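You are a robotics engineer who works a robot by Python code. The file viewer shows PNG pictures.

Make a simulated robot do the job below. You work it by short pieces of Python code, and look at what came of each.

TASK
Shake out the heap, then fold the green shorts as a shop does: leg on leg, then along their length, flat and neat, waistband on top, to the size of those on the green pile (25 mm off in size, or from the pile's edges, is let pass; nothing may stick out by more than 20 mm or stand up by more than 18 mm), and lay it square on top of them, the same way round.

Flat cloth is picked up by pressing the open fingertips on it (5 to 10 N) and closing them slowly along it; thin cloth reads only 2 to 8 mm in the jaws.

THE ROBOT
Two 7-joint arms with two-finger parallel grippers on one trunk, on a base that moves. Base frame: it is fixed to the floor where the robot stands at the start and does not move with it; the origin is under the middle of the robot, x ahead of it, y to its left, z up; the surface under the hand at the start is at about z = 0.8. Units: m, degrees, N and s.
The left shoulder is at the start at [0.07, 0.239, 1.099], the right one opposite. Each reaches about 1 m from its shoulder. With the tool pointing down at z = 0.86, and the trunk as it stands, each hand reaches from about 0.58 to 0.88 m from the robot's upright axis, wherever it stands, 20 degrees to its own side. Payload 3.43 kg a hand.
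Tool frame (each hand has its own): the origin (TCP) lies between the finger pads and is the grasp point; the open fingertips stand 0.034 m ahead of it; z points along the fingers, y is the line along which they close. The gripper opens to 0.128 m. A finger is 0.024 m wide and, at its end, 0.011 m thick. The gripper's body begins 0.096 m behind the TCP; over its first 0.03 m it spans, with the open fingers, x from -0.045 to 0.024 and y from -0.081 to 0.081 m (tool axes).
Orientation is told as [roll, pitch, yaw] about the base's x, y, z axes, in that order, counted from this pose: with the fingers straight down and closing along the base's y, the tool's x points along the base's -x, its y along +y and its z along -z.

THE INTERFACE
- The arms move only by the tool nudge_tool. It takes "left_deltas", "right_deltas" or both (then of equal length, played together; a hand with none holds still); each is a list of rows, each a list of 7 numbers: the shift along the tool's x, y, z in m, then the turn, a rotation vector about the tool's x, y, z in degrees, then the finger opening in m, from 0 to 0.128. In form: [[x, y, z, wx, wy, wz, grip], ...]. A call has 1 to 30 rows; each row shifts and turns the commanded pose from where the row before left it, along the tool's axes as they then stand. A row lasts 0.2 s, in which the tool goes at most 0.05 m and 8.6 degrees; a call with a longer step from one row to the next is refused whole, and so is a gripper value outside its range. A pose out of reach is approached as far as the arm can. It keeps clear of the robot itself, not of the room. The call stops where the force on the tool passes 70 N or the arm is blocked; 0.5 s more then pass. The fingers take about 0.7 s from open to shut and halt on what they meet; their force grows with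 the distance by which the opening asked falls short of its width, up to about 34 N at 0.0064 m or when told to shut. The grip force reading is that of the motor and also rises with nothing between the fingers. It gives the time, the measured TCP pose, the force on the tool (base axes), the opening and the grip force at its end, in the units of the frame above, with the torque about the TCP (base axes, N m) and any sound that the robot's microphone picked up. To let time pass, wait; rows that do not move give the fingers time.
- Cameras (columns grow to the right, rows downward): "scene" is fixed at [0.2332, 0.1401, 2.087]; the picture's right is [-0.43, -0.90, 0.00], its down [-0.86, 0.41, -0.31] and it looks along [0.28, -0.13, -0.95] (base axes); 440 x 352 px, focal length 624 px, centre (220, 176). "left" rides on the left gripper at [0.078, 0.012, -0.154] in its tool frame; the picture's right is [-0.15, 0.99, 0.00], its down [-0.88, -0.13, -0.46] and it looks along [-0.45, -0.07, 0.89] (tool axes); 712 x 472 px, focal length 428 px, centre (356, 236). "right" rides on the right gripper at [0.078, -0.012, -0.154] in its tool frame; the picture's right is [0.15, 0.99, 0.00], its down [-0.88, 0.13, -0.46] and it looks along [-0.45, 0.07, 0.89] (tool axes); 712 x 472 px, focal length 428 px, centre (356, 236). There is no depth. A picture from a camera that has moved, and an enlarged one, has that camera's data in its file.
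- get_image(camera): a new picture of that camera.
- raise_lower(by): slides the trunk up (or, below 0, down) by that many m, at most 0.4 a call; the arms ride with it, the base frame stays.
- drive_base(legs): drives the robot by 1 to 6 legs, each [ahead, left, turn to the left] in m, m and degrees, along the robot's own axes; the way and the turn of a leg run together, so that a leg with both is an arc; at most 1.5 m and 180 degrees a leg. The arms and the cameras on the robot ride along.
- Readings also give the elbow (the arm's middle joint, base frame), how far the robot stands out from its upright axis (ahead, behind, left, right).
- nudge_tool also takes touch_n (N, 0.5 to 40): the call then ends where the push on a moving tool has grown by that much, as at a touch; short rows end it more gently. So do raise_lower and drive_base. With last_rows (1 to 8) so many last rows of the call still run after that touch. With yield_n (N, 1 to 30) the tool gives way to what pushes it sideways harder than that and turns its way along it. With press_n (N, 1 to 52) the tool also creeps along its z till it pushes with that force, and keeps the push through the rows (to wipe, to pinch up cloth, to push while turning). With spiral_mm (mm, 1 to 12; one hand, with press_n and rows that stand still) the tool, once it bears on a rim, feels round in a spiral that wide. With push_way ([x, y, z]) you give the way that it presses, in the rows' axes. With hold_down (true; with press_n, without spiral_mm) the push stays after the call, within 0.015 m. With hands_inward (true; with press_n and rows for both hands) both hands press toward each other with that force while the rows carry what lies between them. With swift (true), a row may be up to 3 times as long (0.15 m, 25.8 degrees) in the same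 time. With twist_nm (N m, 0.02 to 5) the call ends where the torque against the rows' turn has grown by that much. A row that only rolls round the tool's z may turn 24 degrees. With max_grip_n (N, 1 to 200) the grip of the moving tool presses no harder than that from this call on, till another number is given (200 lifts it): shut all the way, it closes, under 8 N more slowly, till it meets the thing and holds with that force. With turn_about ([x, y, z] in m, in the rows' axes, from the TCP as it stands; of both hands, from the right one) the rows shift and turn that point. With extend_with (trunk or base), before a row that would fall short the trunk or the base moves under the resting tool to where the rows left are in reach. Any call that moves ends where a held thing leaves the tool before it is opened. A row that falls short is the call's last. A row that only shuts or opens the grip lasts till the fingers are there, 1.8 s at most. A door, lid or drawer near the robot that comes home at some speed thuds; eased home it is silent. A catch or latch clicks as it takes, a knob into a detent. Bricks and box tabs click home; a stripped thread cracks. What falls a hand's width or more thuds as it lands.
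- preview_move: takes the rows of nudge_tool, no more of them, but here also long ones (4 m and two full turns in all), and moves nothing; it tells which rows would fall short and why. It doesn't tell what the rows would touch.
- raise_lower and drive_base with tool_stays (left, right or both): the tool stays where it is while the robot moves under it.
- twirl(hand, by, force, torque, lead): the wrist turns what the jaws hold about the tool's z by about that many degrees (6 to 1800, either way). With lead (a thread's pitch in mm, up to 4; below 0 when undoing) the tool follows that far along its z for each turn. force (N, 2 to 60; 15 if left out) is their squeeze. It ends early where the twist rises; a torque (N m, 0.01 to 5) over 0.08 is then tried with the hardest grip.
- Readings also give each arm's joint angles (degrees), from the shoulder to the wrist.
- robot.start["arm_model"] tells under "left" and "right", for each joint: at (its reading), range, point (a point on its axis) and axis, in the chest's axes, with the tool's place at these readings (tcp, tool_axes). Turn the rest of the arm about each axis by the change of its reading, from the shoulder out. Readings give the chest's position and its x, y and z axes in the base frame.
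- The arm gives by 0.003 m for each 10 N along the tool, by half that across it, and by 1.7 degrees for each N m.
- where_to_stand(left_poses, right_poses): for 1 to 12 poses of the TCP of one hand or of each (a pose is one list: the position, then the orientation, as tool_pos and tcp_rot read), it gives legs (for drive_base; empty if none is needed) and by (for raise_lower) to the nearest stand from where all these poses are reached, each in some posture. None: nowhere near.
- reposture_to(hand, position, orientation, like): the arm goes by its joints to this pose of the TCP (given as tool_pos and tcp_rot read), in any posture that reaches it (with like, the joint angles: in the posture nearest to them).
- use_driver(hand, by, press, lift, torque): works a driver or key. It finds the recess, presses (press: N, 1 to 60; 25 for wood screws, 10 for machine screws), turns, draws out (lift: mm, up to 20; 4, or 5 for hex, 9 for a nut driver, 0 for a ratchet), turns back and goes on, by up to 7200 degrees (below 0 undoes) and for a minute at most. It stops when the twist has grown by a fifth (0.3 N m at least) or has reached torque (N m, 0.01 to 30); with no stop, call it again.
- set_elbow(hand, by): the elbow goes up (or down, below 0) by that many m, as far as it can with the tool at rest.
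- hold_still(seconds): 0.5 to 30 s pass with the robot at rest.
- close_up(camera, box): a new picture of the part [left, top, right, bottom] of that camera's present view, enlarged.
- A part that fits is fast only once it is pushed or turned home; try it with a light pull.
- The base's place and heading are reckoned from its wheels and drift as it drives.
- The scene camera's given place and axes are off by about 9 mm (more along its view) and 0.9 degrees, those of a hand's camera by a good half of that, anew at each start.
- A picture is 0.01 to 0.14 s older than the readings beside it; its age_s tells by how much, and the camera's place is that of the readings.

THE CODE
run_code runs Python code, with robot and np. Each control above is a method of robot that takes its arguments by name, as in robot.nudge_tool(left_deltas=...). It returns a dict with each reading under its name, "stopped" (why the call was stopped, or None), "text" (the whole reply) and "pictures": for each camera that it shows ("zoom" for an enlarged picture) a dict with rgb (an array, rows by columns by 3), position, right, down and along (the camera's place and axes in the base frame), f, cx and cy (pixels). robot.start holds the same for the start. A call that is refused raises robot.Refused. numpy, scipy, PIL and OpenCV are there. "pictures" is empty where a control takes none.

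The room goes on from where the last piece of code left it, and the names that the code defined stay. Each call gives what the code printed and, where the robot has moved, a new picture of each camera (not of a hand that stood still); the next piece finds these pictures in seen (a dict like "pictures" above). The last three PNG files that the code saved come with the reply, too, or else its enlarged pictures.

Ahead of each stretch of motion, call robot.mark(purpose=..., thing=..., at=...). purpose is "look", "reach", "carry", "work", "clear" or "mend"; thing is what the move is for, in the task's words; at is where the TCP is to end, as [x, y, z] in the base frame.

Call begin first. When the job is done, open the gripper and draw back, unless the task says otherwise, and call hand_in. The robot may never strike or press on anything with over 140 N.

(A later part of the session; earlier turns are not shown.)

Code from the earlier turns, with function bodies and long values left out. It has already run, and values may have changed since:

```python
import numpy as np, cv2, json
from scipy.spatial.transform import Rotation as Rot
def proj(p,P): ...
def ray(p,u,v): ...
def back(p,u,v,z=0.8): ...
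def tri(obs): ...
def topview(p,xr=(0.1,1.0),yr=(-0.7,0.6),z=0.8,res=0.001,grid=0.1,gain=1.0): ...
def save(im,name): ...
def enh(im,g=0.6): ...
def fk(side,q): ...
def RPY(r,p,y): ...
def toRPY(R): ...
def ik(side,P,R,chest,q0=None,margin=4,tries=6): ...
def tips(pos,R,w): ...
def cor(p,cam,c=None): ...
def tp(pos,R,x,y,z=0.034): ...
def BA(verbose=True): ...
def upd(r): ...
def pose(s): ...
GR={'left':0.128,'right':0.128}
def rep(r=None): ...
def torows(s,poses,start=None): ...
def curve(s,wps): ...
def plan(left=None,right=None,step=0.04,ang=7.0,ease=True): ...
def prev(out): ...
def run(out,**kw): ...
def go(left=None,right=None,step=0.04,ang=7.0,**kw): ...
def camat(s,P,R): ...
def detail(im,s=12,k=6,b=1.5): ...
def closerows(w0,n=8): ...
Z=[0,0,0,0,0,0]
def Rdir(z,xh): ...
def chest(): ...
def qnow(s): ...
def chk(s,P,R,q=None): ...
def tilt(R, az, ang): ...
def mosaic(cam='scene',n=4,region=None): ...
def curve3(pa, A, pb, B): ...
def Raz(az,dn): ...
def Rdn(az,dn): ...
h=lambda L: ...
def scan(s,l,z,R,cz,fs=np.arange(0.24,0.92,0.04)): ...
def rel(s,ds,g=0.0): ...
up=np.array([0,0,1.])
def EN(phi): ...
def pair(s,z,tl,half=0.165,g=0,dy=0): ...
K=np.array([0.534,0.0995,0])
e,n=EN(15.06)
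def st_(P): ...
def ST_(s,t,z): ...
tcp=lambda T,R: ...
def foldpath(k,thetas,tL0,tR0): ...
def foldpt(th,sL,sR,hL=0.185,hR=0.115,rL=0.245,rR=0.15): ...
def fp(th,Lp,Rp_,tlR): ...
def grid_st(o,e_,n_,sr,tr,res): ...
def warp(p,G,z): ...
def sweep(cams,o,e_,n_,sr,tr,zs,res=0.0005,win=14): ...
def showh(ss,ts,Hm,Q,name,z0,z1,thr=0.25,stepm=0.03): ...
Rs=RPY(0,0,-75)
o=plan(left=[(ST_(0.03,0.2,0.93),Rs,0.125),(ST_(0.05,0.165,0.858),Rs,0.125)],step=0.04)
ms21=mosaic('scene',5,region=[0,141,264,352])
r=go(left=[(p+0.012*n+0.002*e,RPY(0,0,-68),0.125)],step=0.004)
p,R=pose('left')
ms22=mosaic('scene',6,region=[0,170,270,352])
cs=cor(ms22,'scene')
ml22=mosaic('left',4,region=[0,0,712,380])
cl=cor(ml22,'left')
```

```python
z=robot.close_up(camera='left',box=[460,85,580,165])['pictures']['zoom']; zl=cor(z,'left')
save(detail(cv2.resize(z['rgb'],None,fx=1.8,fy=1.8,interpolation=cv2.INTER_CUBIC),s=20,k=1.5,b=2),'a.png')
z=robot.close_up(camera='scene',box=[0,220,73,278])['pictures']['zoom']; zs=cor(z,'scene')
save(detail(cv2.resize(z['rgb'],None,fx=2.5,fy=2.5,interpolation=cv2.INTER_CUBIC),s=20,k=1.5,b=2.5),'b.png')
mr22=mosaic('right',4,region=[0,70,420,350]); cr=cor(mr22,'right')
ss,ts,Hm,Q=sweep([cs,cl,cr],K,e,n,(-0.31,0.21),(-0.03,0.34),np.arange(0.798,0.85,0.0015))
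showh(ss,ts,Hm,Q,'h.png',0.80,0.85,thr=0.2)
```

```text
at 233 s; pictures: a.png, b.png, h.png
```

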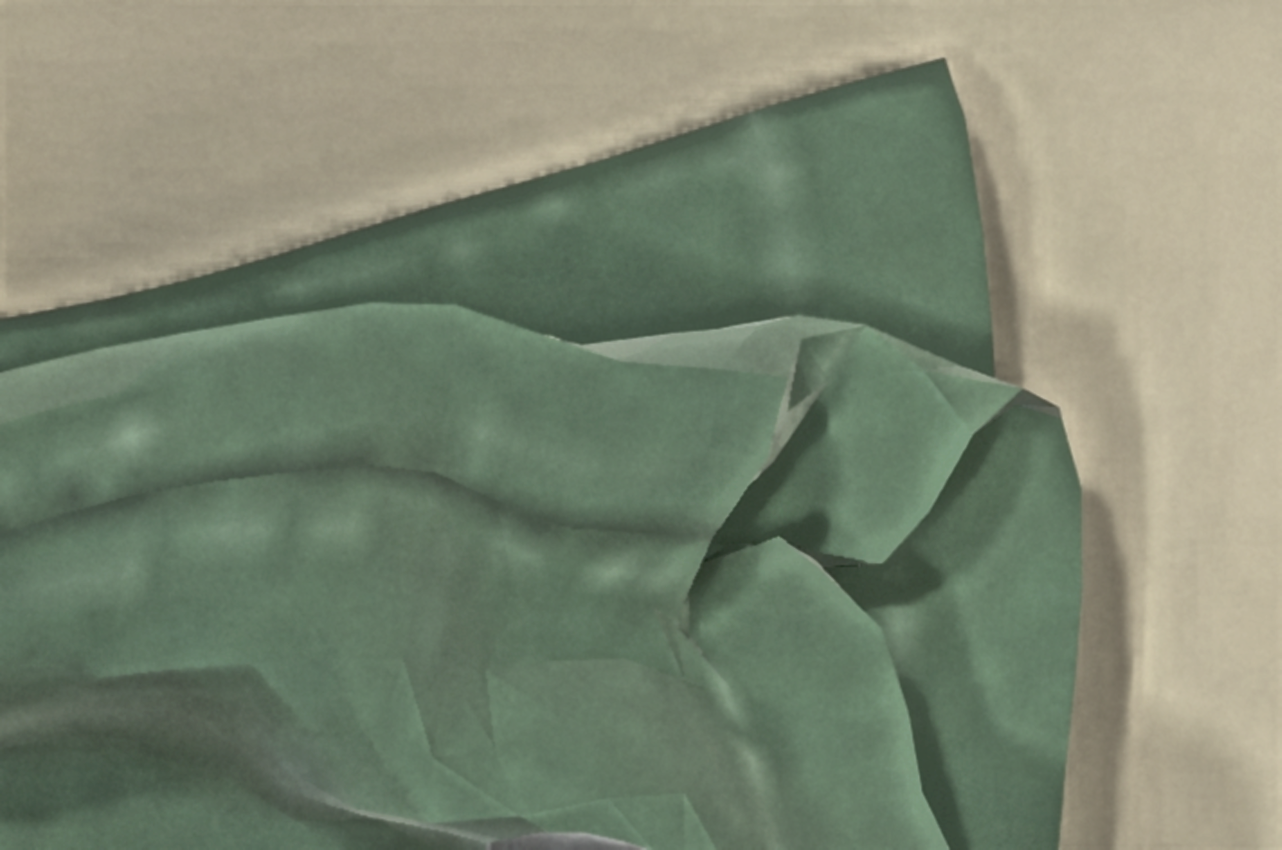

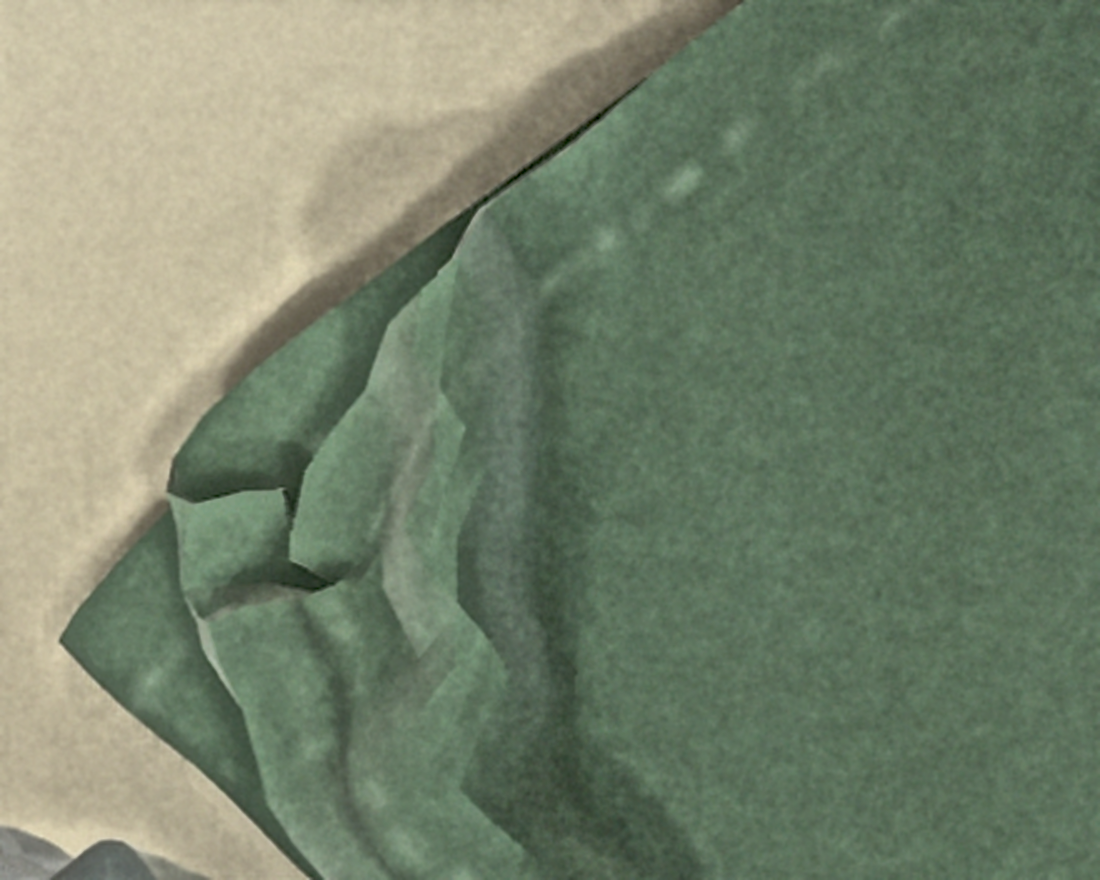

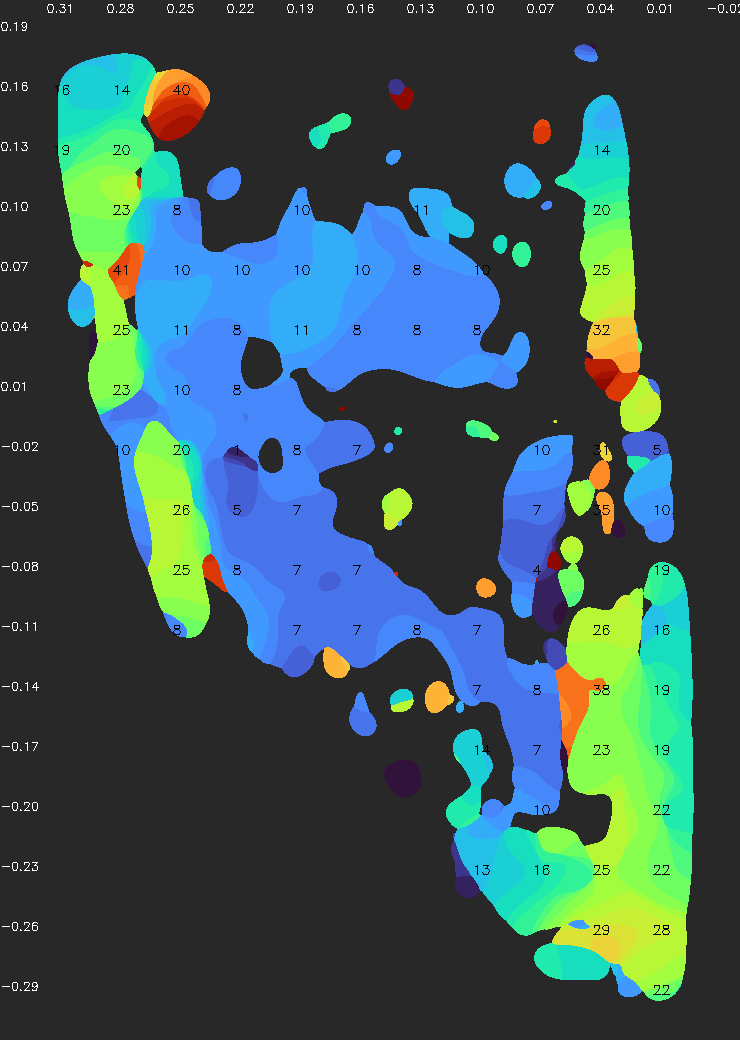

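```python
for nm,a,b in[('lower hem out',(1020,390),(170,495)),('lower hem in',(885,562),(283,490)),('upper hem tip',(780,537),(292,562)),('dive',(712,530),(305,597)),('fold out',(800,340),(203,617)),('HL',(945,60),(62,640)),('seam',(420,470),(345,790)),('hem lower',(1082,490),(205,415))]:
    X,res=tri([(zl,a[0]/1.8,a[1]/1.8),(zs,b[0]/2.5,b[1]/2.5)]); print(nm,np.round(X,3),st_(X),res)
def stview(p,sr,tr,z,res,o=None,e_=None,n_=None,grid=0.02):
    o=K if o is None else o; e_=e if e_ is None else e_; n_=n if n_ is None else n_
    ss,ts,G=grid_st(o,e_,n_,sr,tr,res); im=detail(warp(p,G,z),k=1.5)
    ov=im.copy()
    for s in np.arange(np.ceil(sr[0]/grid)*grid,sr[1],grid): r=int(round((sr[1]-s)/res)); cv2.line(ov,(0,r),(im.shape[1],r),(255,255,255),1)
    for t in np.arange(np.ceil(tr[0]/grid)*grid,tr[1],grid): c=int(round((tr[1]-t)/res)); cv2.line(ov,(c,0),(c,im.shape[0]),(255,255,255),1)
    im=cv2.addWeighted(ov,0.3,im,0.7,0)
    for s in np.arange(np.ceil(sr[0]/grid)*grid,sr[1],grid): cv2.putText(im,'%.2f'%s,(2,int(round((sr[1]-s)/res))-2),0,0.45,(255,0,0),1)
    for t in np.arange(np.ceil(tr[0]/grid)*grid,tr[1],grid): cv2.putText(im,'%.2f'%t,(int(round((tr[1]-t)/res))+2,12),0,0.45,(255,0,0),1)
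    return im
save(np.hstack([stview(zl,(0.08,0.2),(0.22,0.32),0.813,0.00016,grid=0.01),stview(zs,(0.08,0.2),(0.22,0.32),0.813,0.00016,grid=0.01)]),'a.png')
```

```text
lower hem out [0.629 0.421 0.813] [0.176 0.285] [array([ 4.7, -0.9]), array([1.3, 1.2])]
lower hem in [0.623 0.407 0.814] [0.166 0.273] [array([ 5.3, -0.7]), array([1.5, 1.4])]
upper hem tip [0.612 0.408 0.817] [0.156 0.278] [array([ 3.5, -0.4]), array([0.9, 1. ])]
dive [0.607 0.408 0.818] [0.151 0.279] [array([ 4.3, -0.4]), array([1.1, 1.2])]
fold out [0.612 0.422 0.813] [0.159 0.292] [array([ 6.2, -0.8]), array([1.6, 1.7])]
HL [0.62  0.443 0.804] [0.172 0.309] [array([ 4.6, -0.9]), array([1.3, 1.2])]
seam [0.58  0.411 0.825] [0.125 0.289] [array([-5.1,  0.1]), array([-1.2, -1.6])]
hem lower [0.638 0.413 0.81 ] [0.182 0.276] [array([ 6. , -1.1]), array([1.7, 1.5])]
at 233 s; pictures: a.png
```

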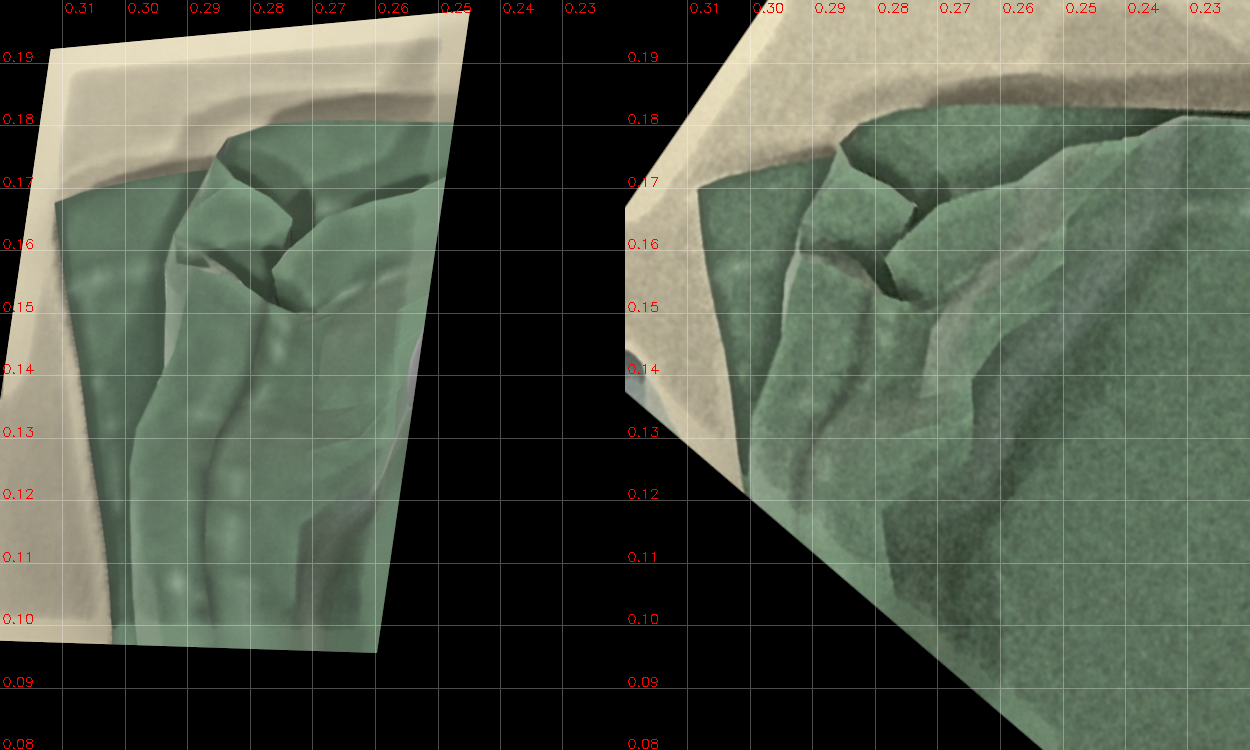

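```python
Rs=RPY(0,0,-55); C=ST_(0.156,0.283,0)
robot.mark(purpose='mend',thing='green shorts, tucked hem corner of the top leg',at=list(np.round(C+0.842*up,3)))
o=plan(left=[(C+0.93*up-0.02*e,Rs,0.03),(C+0.866*up,Rs,0.013)],step=0.04); r=prev(o)
if 'every row' in r['text']:
    run(o)
    r=go(left=[(C+0.834*up,Rs,0.013)],step=0.004,touch_n=3)
    z=robot.close_up(camera='left',box=[240,100,480,260]); save(enh(z['pictures']['zoom']['rgb'],0.6),'a.png')
```

```text
preview 6 rows: every row is in reach
t 235.0 stopped None chest [0.005, 0.0013, 1.2711]
  left [0.6099, 0.4146, 0.8654] [-0.3, 0.3, -54.8] F [0.0, 0.2, -0.4] w 0.0135 gf 0.0 q [50.7, 51.9, -55.1, 90.4, 67.0, -92.3, -24.0]
  right [0.4682, -0.0706, 1.0505] [-0.3, 0.1, 134.9] F [-0.4, -0.5, 0.7] w 0.109 gf 0.1 q [84.0, 27.2, -79.9, 123.6, -90.9, 99.0, 140.9]
t 237.0 stopped stopped in row 8 (left hand): the force on the tool changed by as much as was asked; the commanded pose now lies on the row's line, as far along as the tool got chest [0.0051, 0.0013, 1.2705]
  left [0.6116, 0.4138, 0.8428] [-0.2, -0.2, -54.8] F [0.4, -0.5, 0.2] w 0.0132 gf 0.1 q [50.0, 51.5, -56.9, 88.8, 66.5, -89.0, -24.5]
  right [0.4685, -0.0706, 1.0502] [-0.2, 0.1, 134.9] F [-0.2, -0.6, 0.9] w 0.109 gf 0.1 q [84.0, 27.2, -79.8, 123.6, -90.8, 99.0, 140.9]
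at 237 s; pictures: scene, left, a.png
```

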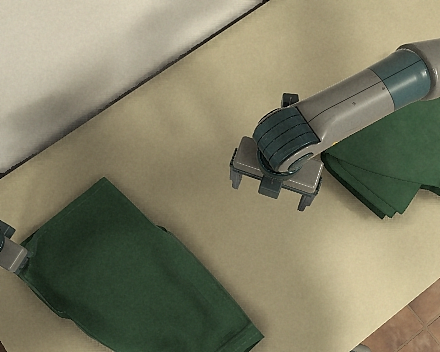

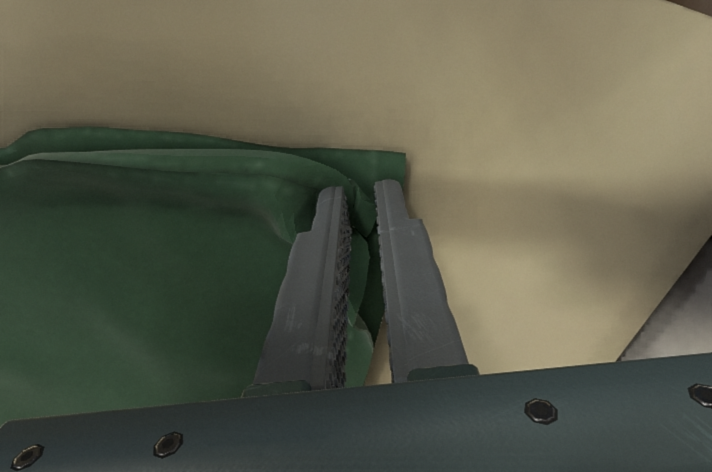

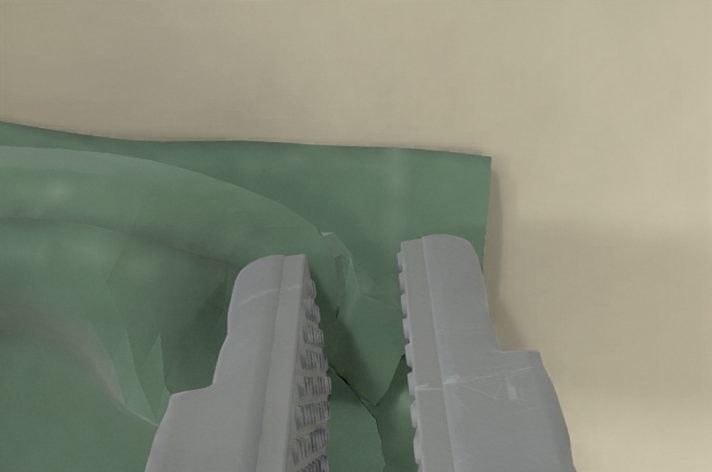

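```python
r=run({'left':[Z+[0.013],Z+[0.013],Z+[0.013],Z+[0.023],Z+[0.034],Z+[0.046]]},press_n=3.5)
z=robot.close_up(camera='left',box=[220,100,500,286]); save(detail(z['pictures']['zoom']['rgb'],k=1.5),'a.png')
```

```text
t 238.9 stopped None chest [0.0052, 0.0013, 1.2706]
  left [0.612, 0.4134, 0.8408] [-0.1, 0.0, -54.8] F [0.5, 0.3, 0.7] w 0.046 gf 0.0 q [49.9, 51.3, -57.1, 88.6, 66.2, -89.0, -24.4]
  right [0.4685, -0.0706, 1.0503] [-0.2, 0.1, 134.9] F [-0.3, -0.4, 0.9] w 0.109 gf 0.1 q [84.0, 27.2, -79.8, 123.6, -90.9, 99.0, 140.9]
at 239 s; pictures: scene, left, a.png
```

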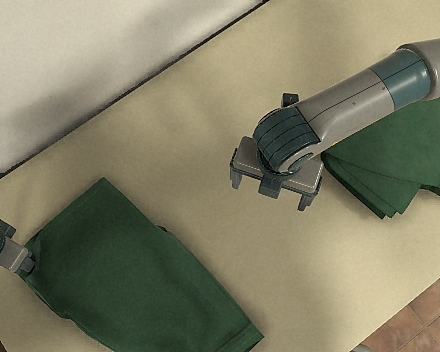

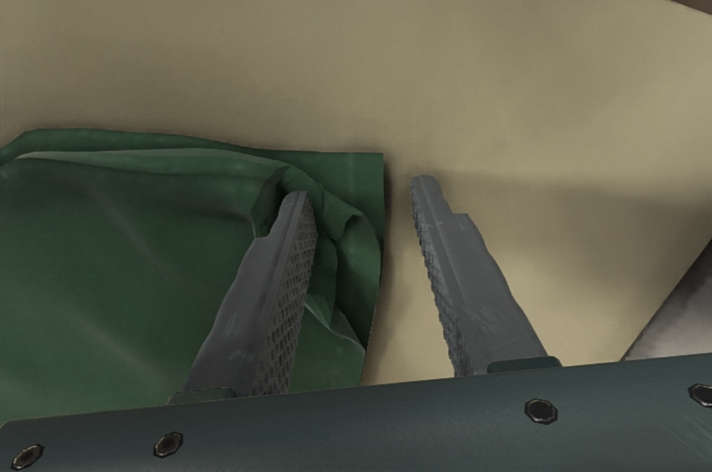

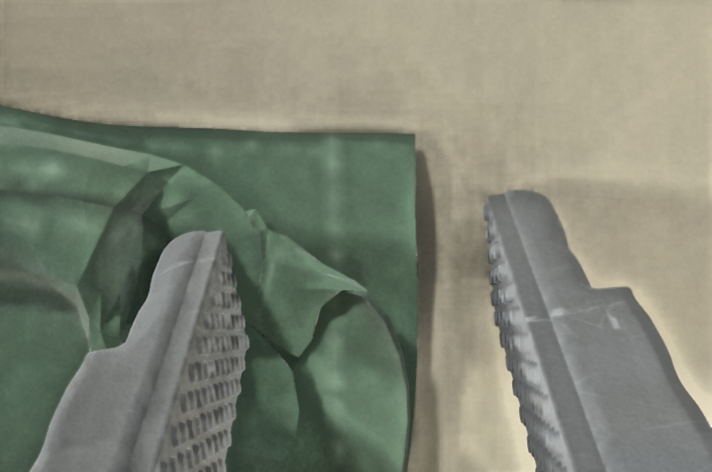

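```python
p,R=pose('left'); d=0.018*np.array([np.cos(np.radians(35)),np.sin(np.radians(35)),0])+0.003*n
o=plan(left=[(p+d,R,0.046)],step=0.006); o['left']=[Z+[0.046]]+o['left']
r=run(o,press_n=3)
p,R=pose('left')
robot.mark(purpose='reach',thing='green shorts, fold line',at=list(np.round(ST_(-0.01,0.25,0.97),3)))
go(left=[(p+0.05*up,R,0.06),(ST_(0.03,0.27,0.98),RPY(0,0,-75),0.11)])
ms23=mosaic('scene',6,region=[0,170,270,352]); cs=cor(ms23,'scene')
save(stview(cs,(-0.31,0.21),(-0.03,0.34),0.808,0.0005,grid=0.05),'a.png')
ml23=mosaic('left',3,region=[0,0,712,380]); cl=cor(ml23,'left'); save(detail(cv2.resize(ml23['rgb'][:1150],None,fx=0.7,fy=0.7,interpolation=cv2.INTER_AREA),k=2),'b.png')
```

```text
t 240.3 stopped None chest [0.0049, 0.001, 1.2706]
  left [0.625, 0.4255, 0.8395] [-0.3, 0.0, -54.8] F [-0.7, -2.2, 2.8] w 0.0462 gf 1.0 q [50.9, 50.5, -56.9, 84.5, 66.5, -88.6, -27.7]
  right [0.4684, -0.0708, 1.0503] [-0.3, 0.1, 134.9] F [-0.1, -0.4, 0.8] w 0.109 gf 0.1 q [84.0, 27.2, -79.8, 123.6, -90.9, 99.0, 140.9]
t 242.3 stopped None chest [0.0048, 0.0014, 1.2705]
  left [0.4927, 0.3692, 0.9779] [0.7, 0.1, -75.0] F [0.7, -0.1, -0.6] w 0.1103 gf 0.1 q [53.2, 62.8, -52.5, 121.5, 77.4, -101.2, -23.0]
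  right [0.4688, -0.0706, 1.0501] [-0.2, 0.1, 134.9] F [0.0, -0.5, 0.3] w 0.109 gf 0.1 q [84.0, 27.2, -79.8, 123.5, -90.9, 99.0, 140.8]
at 242 s; pictures: scene, left, a.png, b.png
```

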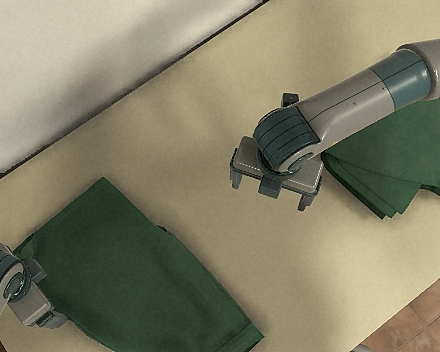

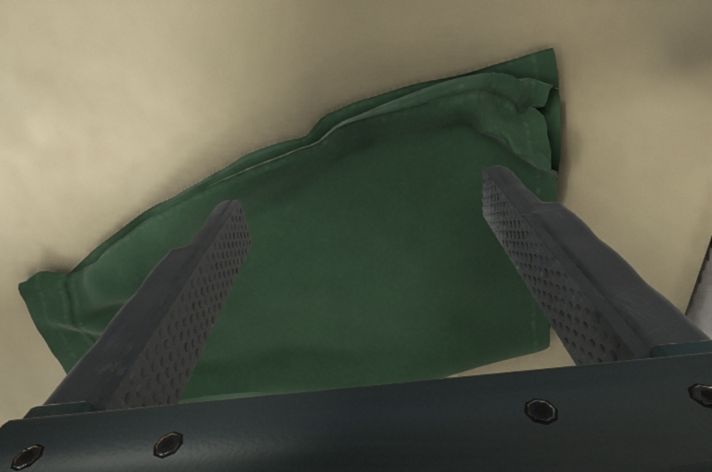

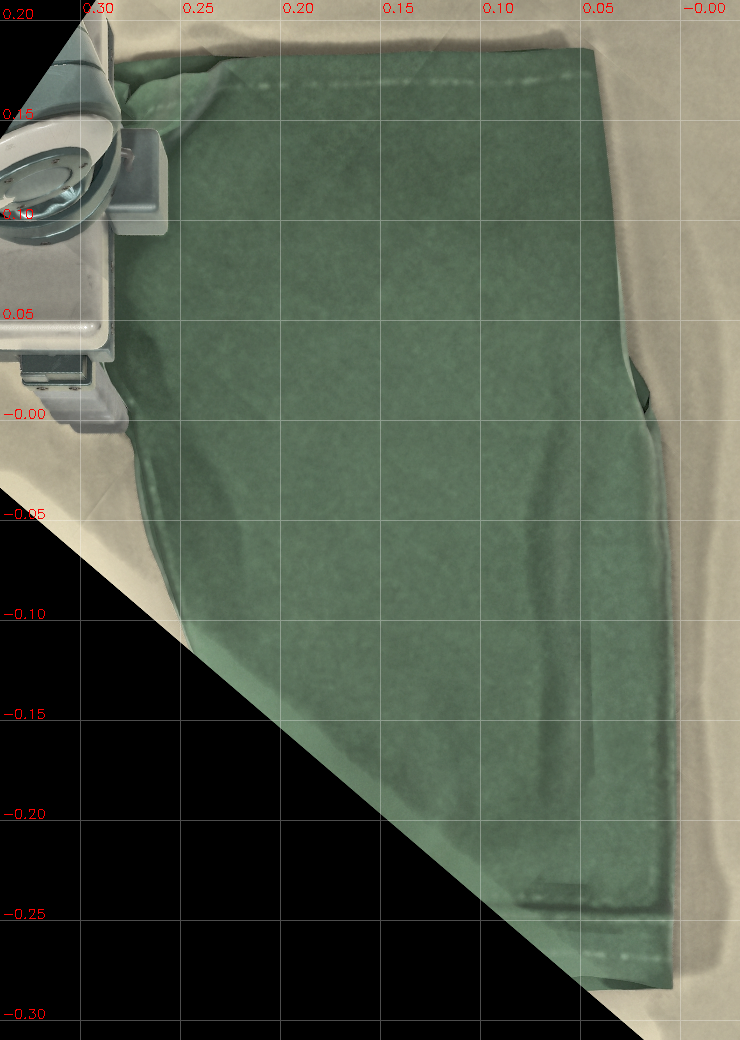

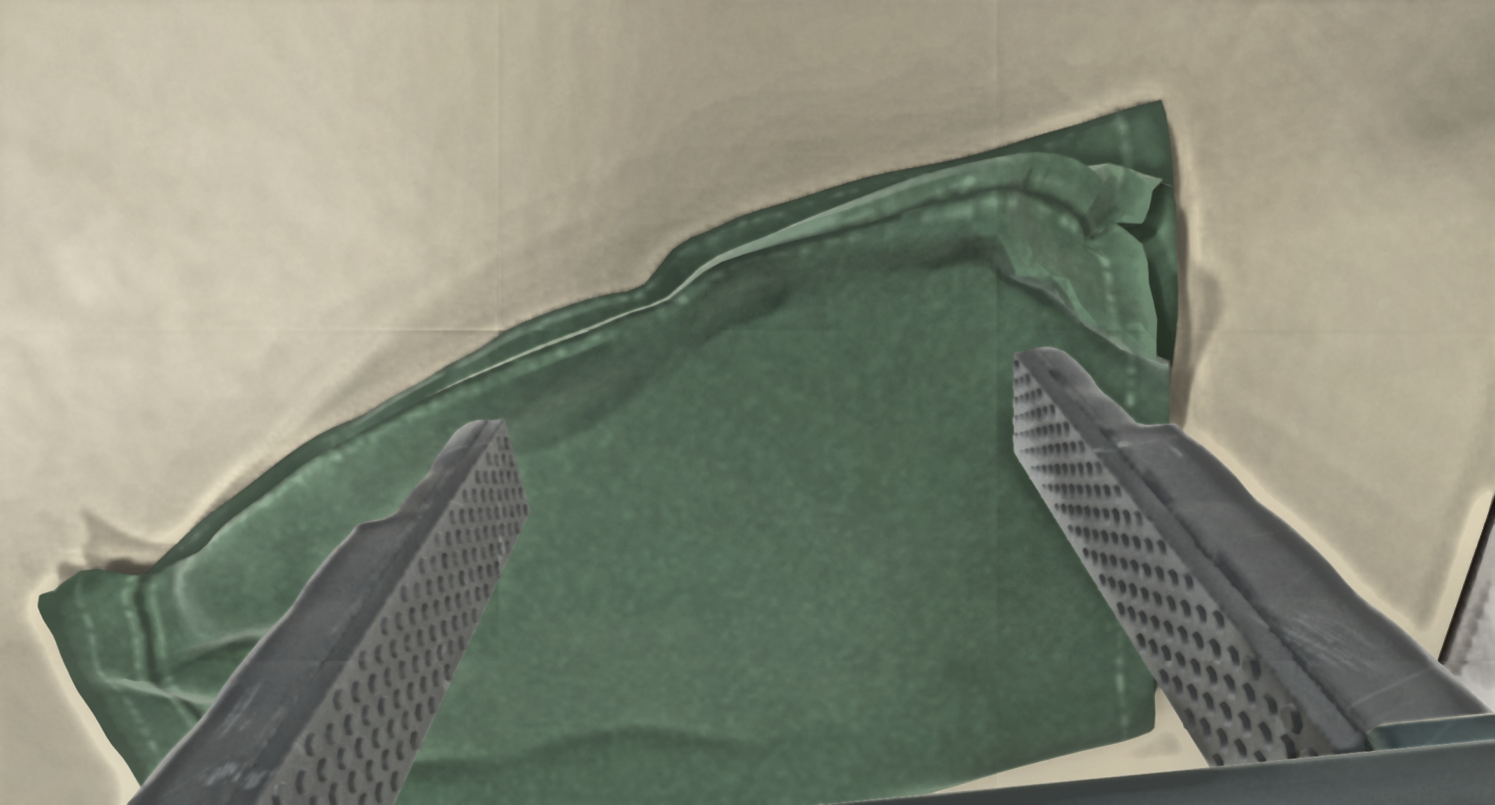

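```python
PA=np.array([0.655,-0.498,0]); ph2=26.5; e2,n2=EN(ph2)
def PT(s,t,z): return PA+s*e2+t*n2+z*up
def laypose(s,z,tl,tL=0.221,tR=0.046,ph=ph2):
    A=tilt(RPY(0,0,ph-90),ph+180,tl); B=tilt(RPY(0,0,ph+90),ph+180,tl)
    return (tcp(PT(s,tL,z),A),A,0),(tcp(PT(s,tR,z),B),B,0)
def inbase(P,R,b):
    Rz=Rot.from_euler('z',b[2],degrees=True).as_matrix(); return Rz.T@(P-np.array([b[0],b[1],0])),Rz.T@R
for b in[(0.08,-0.45,12),(0.09,-0.55,12),(0.10,-0.58,24),(0.05,-0.45,12),(0.06,-0.35,0),(0.08,-0.45,0)]:
  for cz in(1.27,1.37):
    s_=''
    for s,z,tl in[(-0.29,1.10,25),(-0.17,0.97,35),(-0.03,0.858,50)]:
        L,Rr_=laypose(s,z,tl)
        for side,w,q0 in(('left',L,[70,40,-80,110,80,-100,-10]),('right',Rr_,[70,35,-90,115,-100,95,130])):
            er,q=ik(side,*inbase(w[0],w[1],b),np.array([0.005,0,cz]),q0=q0,tries=2); s_+=' %s%.1f'%(side[0],er)
    print(b,cz,s_)
```

```text
(0.08, -0.45, 12) 1.27  l0.0 r1.4 l0.0 r0.0 l0.0 r0.0
(0.08, -0.45, 12) 1.37  l0.0 r1.9 l0.0 r0.0 l0.0 r0.0
(0.09, -0.55, 12) 1.27  l2.1 r0.0 l0.0 r0.0 l0.0 r0.0
(0.09, -0.55, 12) 1.37  l2.6 r0.0 l0.0 r0.0 l0.0 r1.0
(0.1, -0.58, 24) 1.27  l0.0 r0.6 l0.0 r0.0 l0.0 r0.0
(0.1, -0.58, 24) 1.37  l0.0 r1.2 l0.0 r0.0 l0.0 r0.0
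(0.05, -0.45, 12) 1.27  l0.0 r0.0 l0.0 r0.0 l0.0 r0.0
(0.05, -0.45, 12) 1.37  l0.0 r0.0 l0.0 r0.0 l0.0 r0.0
(0.06, -0.35, 0) 1.27  l0.0 r0.0 l0.0 r0.0 l0.0 r0.0
(0.06, -0.35, 0) 1.37  l0.0 r0.0 l0.0 r0.0 l0.0 r0.5
(0.08, -0.45, 0) 1.27  l2.0 r0.0 l0.0 r0.0 l0.0 r0.0
(0.08, -0.45, 0) 1.37  l2.6 r0.0 l0.0 r0.0 l0.0 r1.8
at 242 s; pictures: none, as the robot has not moved
```

```python
sF=-0.014; tL,tR=0.228,0.049
RLp=RPY(0,0,-75); RRp=tilt(RPY(0,0,-75),105,3)
robot.mark(purpose='reach',thing='green shorts, fold line',at=list(np.round(ST_(sF,tL,0.84),3)))
o=plan(left=[(tcp(ST_(0.01,0.255,0.925),RLp),RLp,0.09),(tcp(ST_(sF,tL+0.01,0.89),RLp),RLp,0.072),(tcp(ST_(sF,tL,0.835),RLp),RLp,0.072)],
       right=[([0.49,0.0,1.01],RPY(0,0,-150),0.09),(tcp(ST_(sF,tR-0.012,0.90),RRp),RRp,0.072),(tcp(ST_(sF,tR,0.84),RRp),RRp,0.072)],step=0.035,ang=8)
r=prev(o)
if 'every row' in r['text']:
    run(o)
```

```text
preview 21 rows: every row is in reach
t 247.0 stopped None chest [0.0047, 0.0023, 1.2706]
  left [0.4596, 0.3153, 0.8697] [-0.3, 0.2, -75.0] F [0.4, -0.4, 0.5] w 0.072 gf 0.1 q [43.2, 57.3, -58.9, 123.7, 64.9, -94.6, -16.4]
  right [0.5082, 0.141, 0.8744] [0.2, 3.1, -74.7] F [-0.6, 0.2, 0.8] w 0.071 gf 0.0 q [74.1, 0.2, -95.1, 89.9, -105.6, 81.9, -14.3]
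at 247 s; pictures: scene, right, left
```

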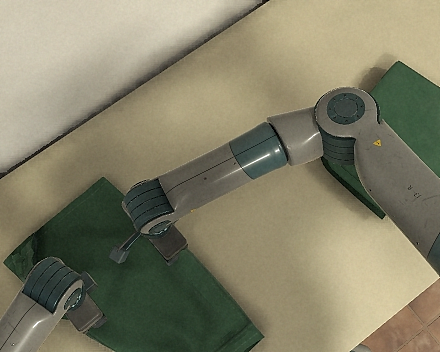

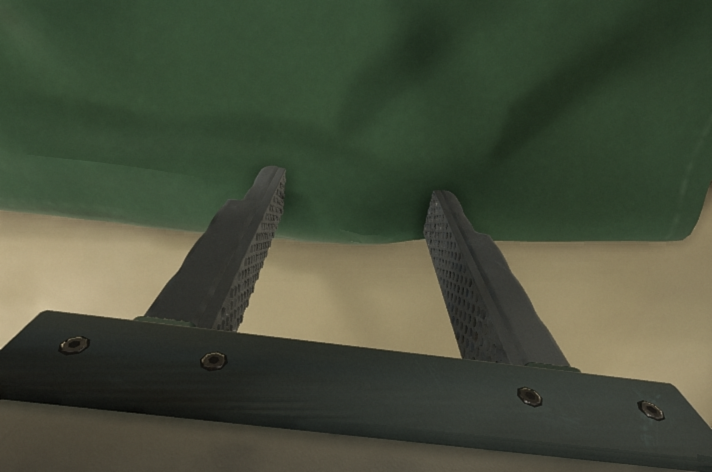

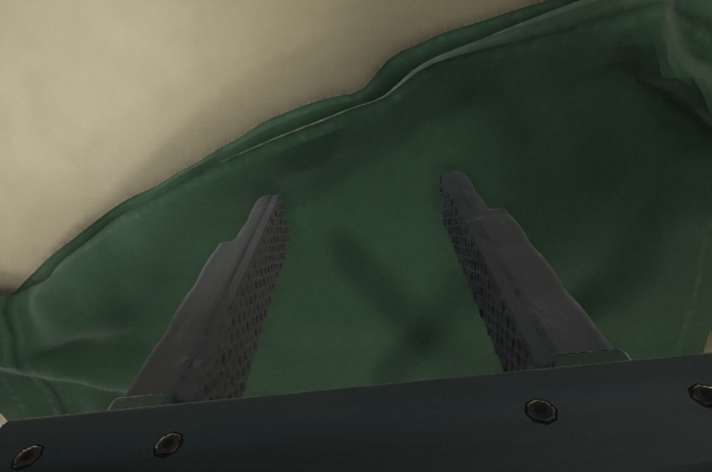

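```python
r=go(left=[(tcp(ST_(sF,tL,0.807),RLp),RLp,0.072)],right=[(tcp(ST_(sF,tR,0.809),RRp),RRp,0.072)],step=0.006,touch_n=8)
r=run({'left':[Z+[0.072]]*4,'right':[Z+[0.072]]*4},press_n=9)
```

```text
t 248.8 stopped None chest [0.0047, 0.0024, 1.2704]
  left [0.4624, 0.3162, 0.8418] [-0.1, -0.2, -75.0] F [-0.4, 0.1, 0.0] w 0.072 gf 0.1 q [41.9, 57.1, -61.2, 121.3, 62.3, -90.8, -17.5]
  right [0.5076, 0.1423, 0.843] [0.2, 3.1, -75.2] F [0.0, 0.5, 1.2] w 0.071 gf 0.1 q [71.7, -0.3, -96.7, 87.6, -107.7, 79.8, -14.9]
t 249.8 stopped None chest [0.0032, 0.0016, 1.2706]
  left [0.462, 0.3162, 0.8386] [0.0, -0.2, -75.1] F [-0.2, -0.4, 8.8] w 0.072 gf 0.1 q [41.6, 57.0, -61.4, 120.9, 61.9, -90.3, -17.8]
  right [0.5078, 0.1424, 0.8392] [0.2, 3.1, -75.2] F [-0.4, -0.3, 7.3] w 0.071 gf 0.0 q [71.4, -0.4, -97.0, 86.9, -108.0, 79.4, -15.2]
at 250 s; pictures: scene, right, left
```

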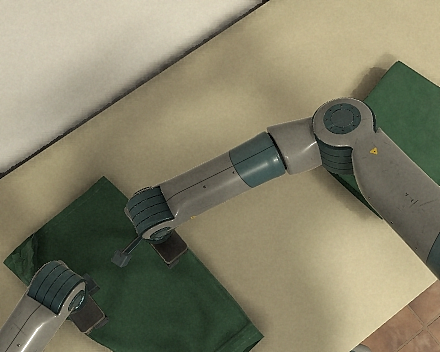

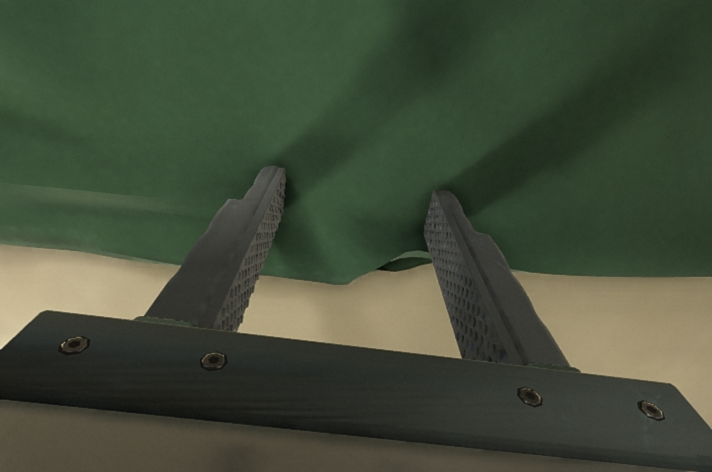

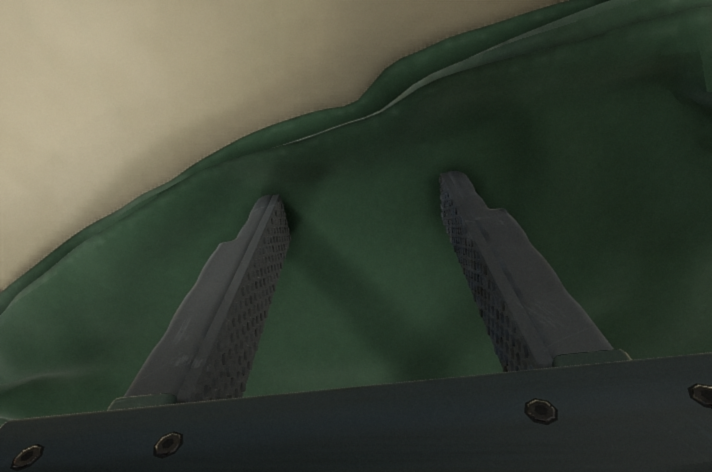

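```python
rows=[Z+[0.072],Z+[0.06],Z+[0.048],Z+[0.036]]
r=run({'left':rows,'right':rows},press_n=9)
ms24=mosaic('scene',4,region=[0,170,270,352]); cs=cor(ms24,'scene')
save(stview(cs,(-0.31,0.21),(-0.03,0.34),0.808,0.0005,grid=0.05),'a.png')
z=robot.close_up(camera='left',box=[150,20,600,318]); save(detail(z['pictures']['zoom']['rgb'],k=1.5),'b.png')
```

```text
t 251.7 stopped None chest [0.0035, 0.0017, 1.2704]
  left [0.4623, 0.3163, 0.8387] [0.2, -0.4, -75.2] F [0.3, -1.1, 8.3] w 0.0348 gf 2.3 q [41.5, 57.1, -61.3, 121.0, 61.8, -90.1, -17.9]
  right [0.5079, 0.1431, 0.839] [0.1, 2.9, -75.2] F [-0.2, 0.8, 8.6] w 0.0355 gf 2.4 q [71.4, -0.7, -97.0, 86.6, -107.8, 79.6, -15.3]
at 252 s; pictures: scene, right, left, a.png, b.png
```

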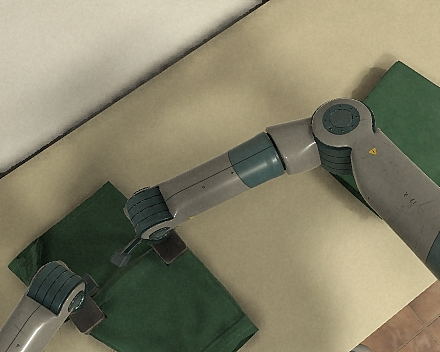

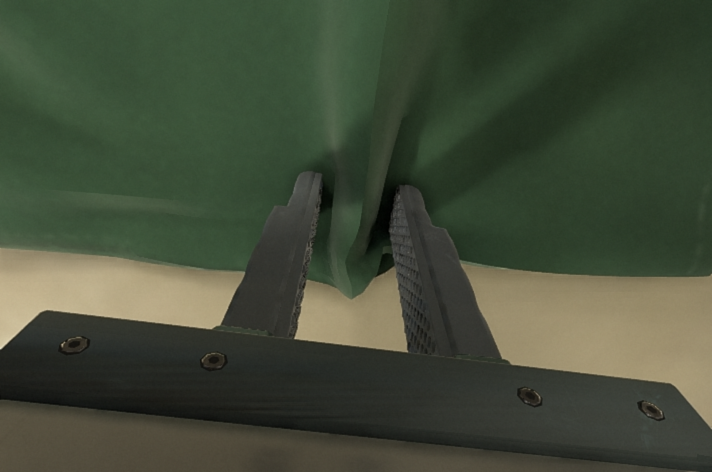

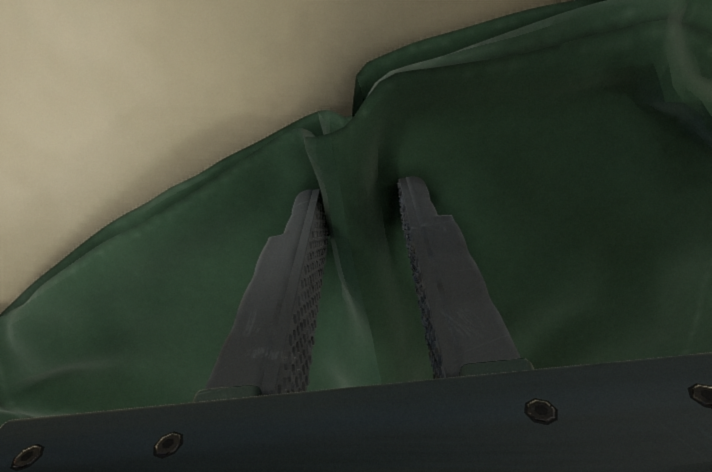

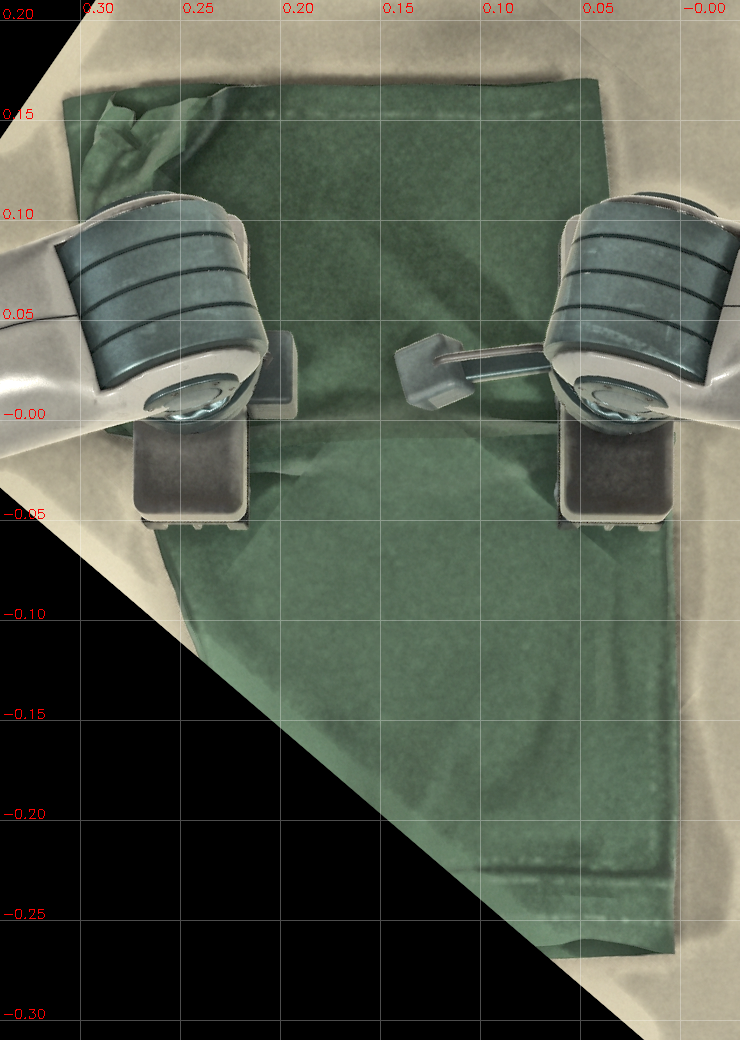

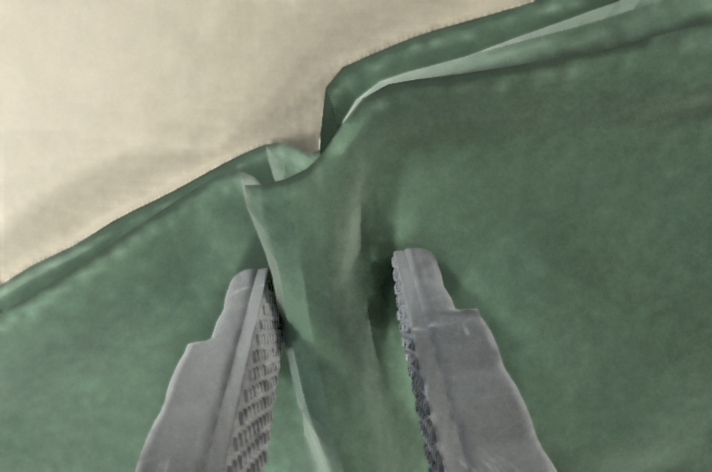

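```python
print(rep())
print(GR)
```

```text
t 251.7 stopped None chest [0.0035, 0.0017, 1.2704]
  left [0.4623, 0.3163, 0.8387] [0.2, -0.4, -75.2] F [0.3, -1.1, 8.3] w 0.0348 gf 2.3 q [41.5, 57.1, -61.3, 121.0, 61.8, -90.1, -17.9]
  right [0.5079, 0.1431, 0.839] [0.1, 2.9, -75.2] F [-0.2, 0.8, 8.6] w 0.0355 gf 2.4 q [71.4, -0.7, -97.0, 86.6, -107.8, 79.6, -15.3]
None
{'left': 0.036, 'right': 0.036}
at 252 s; pictures: none, as the robot has not moved
```

```python
robot.mark(purpose="reach",thing="green shorts, fold line",at=[0.485,0.23,0.839])
rows=[Z+[g] for g in (0.028,0.020,0.012,0.004,0.0,0.0,0.0)]
r=run({'left':rows,'right':rows},press_n=8.5)
print(r['text'][:600])
```

```text
t 258.4 stopped None chest [0.0035, 0.0016, 1.2704]
  left [0.463, 0.3157, 0.8402] [0.4, 0.0, -75.2] F [2.6, -0.3, 7.8] w 0.0075 gf 18.7 q [41.7, 56.9, -61.3, 121.2, 61.6, -90.6, -17.7]
  right [0.5072, 0.1432, 0.84] [-0.1, 2.8, -74.9] F [-1.3, -1.8, 10.0] w 0.0085 gf 23.9 q [71.5, -0.8, -97.0, 86.6, -107.6, 79.8, -15.5]
clock: 258.4
left_tool_pos: [0.463, 0.3157, 0.8402]
left_tcp_rot: [0.4, 0.0, -75.2]
left_ft_force: [2.6, -0.3, 7.8]
left_mean force: [2.03, -0.44, 8.7]
left_ft_torque: [0.11, -0.1, -0.01]
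left_grip_width: 0.0075
left_gripper_force: 18.7
left_joint angles: [41.7, 56.9, -61.3, 121.2, 61.6, -90.6, -17.7]
left_elbow: [0.253, 0.583, 1.089]
right_tool_pos: [0.5072, 0.1432, 0.84]
right_tcp_rot: [-0.1, 2.8, -74.9]
right_ft_force: [-1.3, -1.8, 10.0]
right_mean force: [-1.26, -1.24, 8.54]
right_ft_torque: [-0.02, 0.05, 0.05]
right_grip_width: 0.0085
right_gripper_force: 23.9
right_joint angles: [71.5, -
at 258 s; pictures: scene, right, left
```

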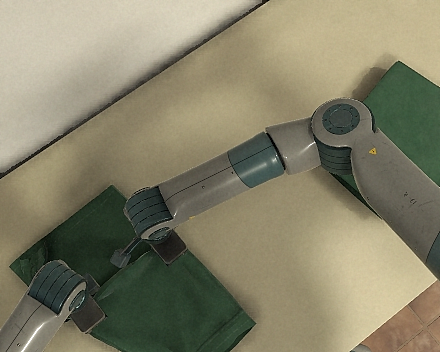

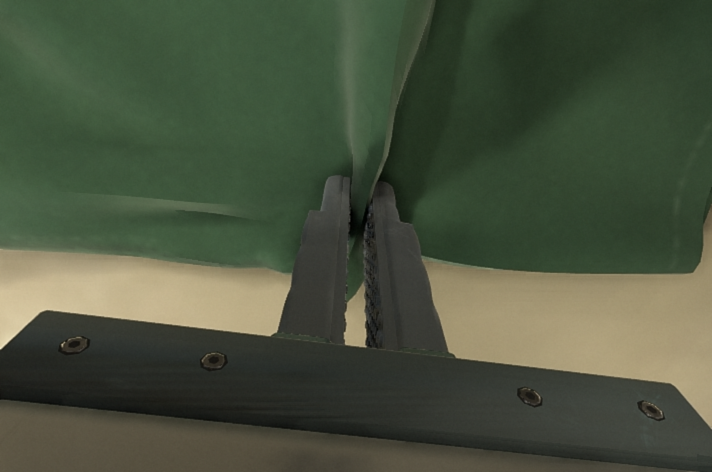

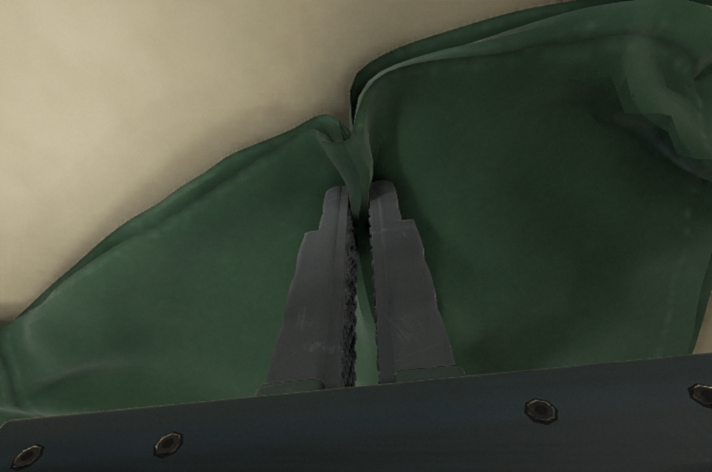

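```python
pl,Rl=pose('left'); pr,Rr=pose('right')
robot.mark(purpose="work",thing="green shorts, lengthwise fold",at=[0.485,0.23,0.93])
o=plan(left=[(pl+[0,0,0.09],Rl,0.0)],right=[(pr+[0,0,0.09],Rr,0.0)],step=0.015)
for s in o:
    for row in o[s]: row[6]=0.0
print(len(o['left']))
r=run(o)
```

```text
6
t 260.1 stopped None chest [0.005, 0.0025, 1.2703]
  left [0.4623, 0.3168, 0.9263] [0.0, -0.2, -75.2] F [0.2, -0.9, -0.6] w 0.007 gf 15.6 q [48.9, 58.7, -56.9, 126.9, 71.6, -98.9, -14.6]
  right [0.5077, 0.1428, 0.9268] [0.0, 2.9, -75.0] F [-0.7, 0.0, -1.4] w 0.008 gf 23.0 q [78.1, 0.2, -92.1, 92.3, -101.6, 85.5, -12.5]
at 260 s; pictures: scene, right, left
```

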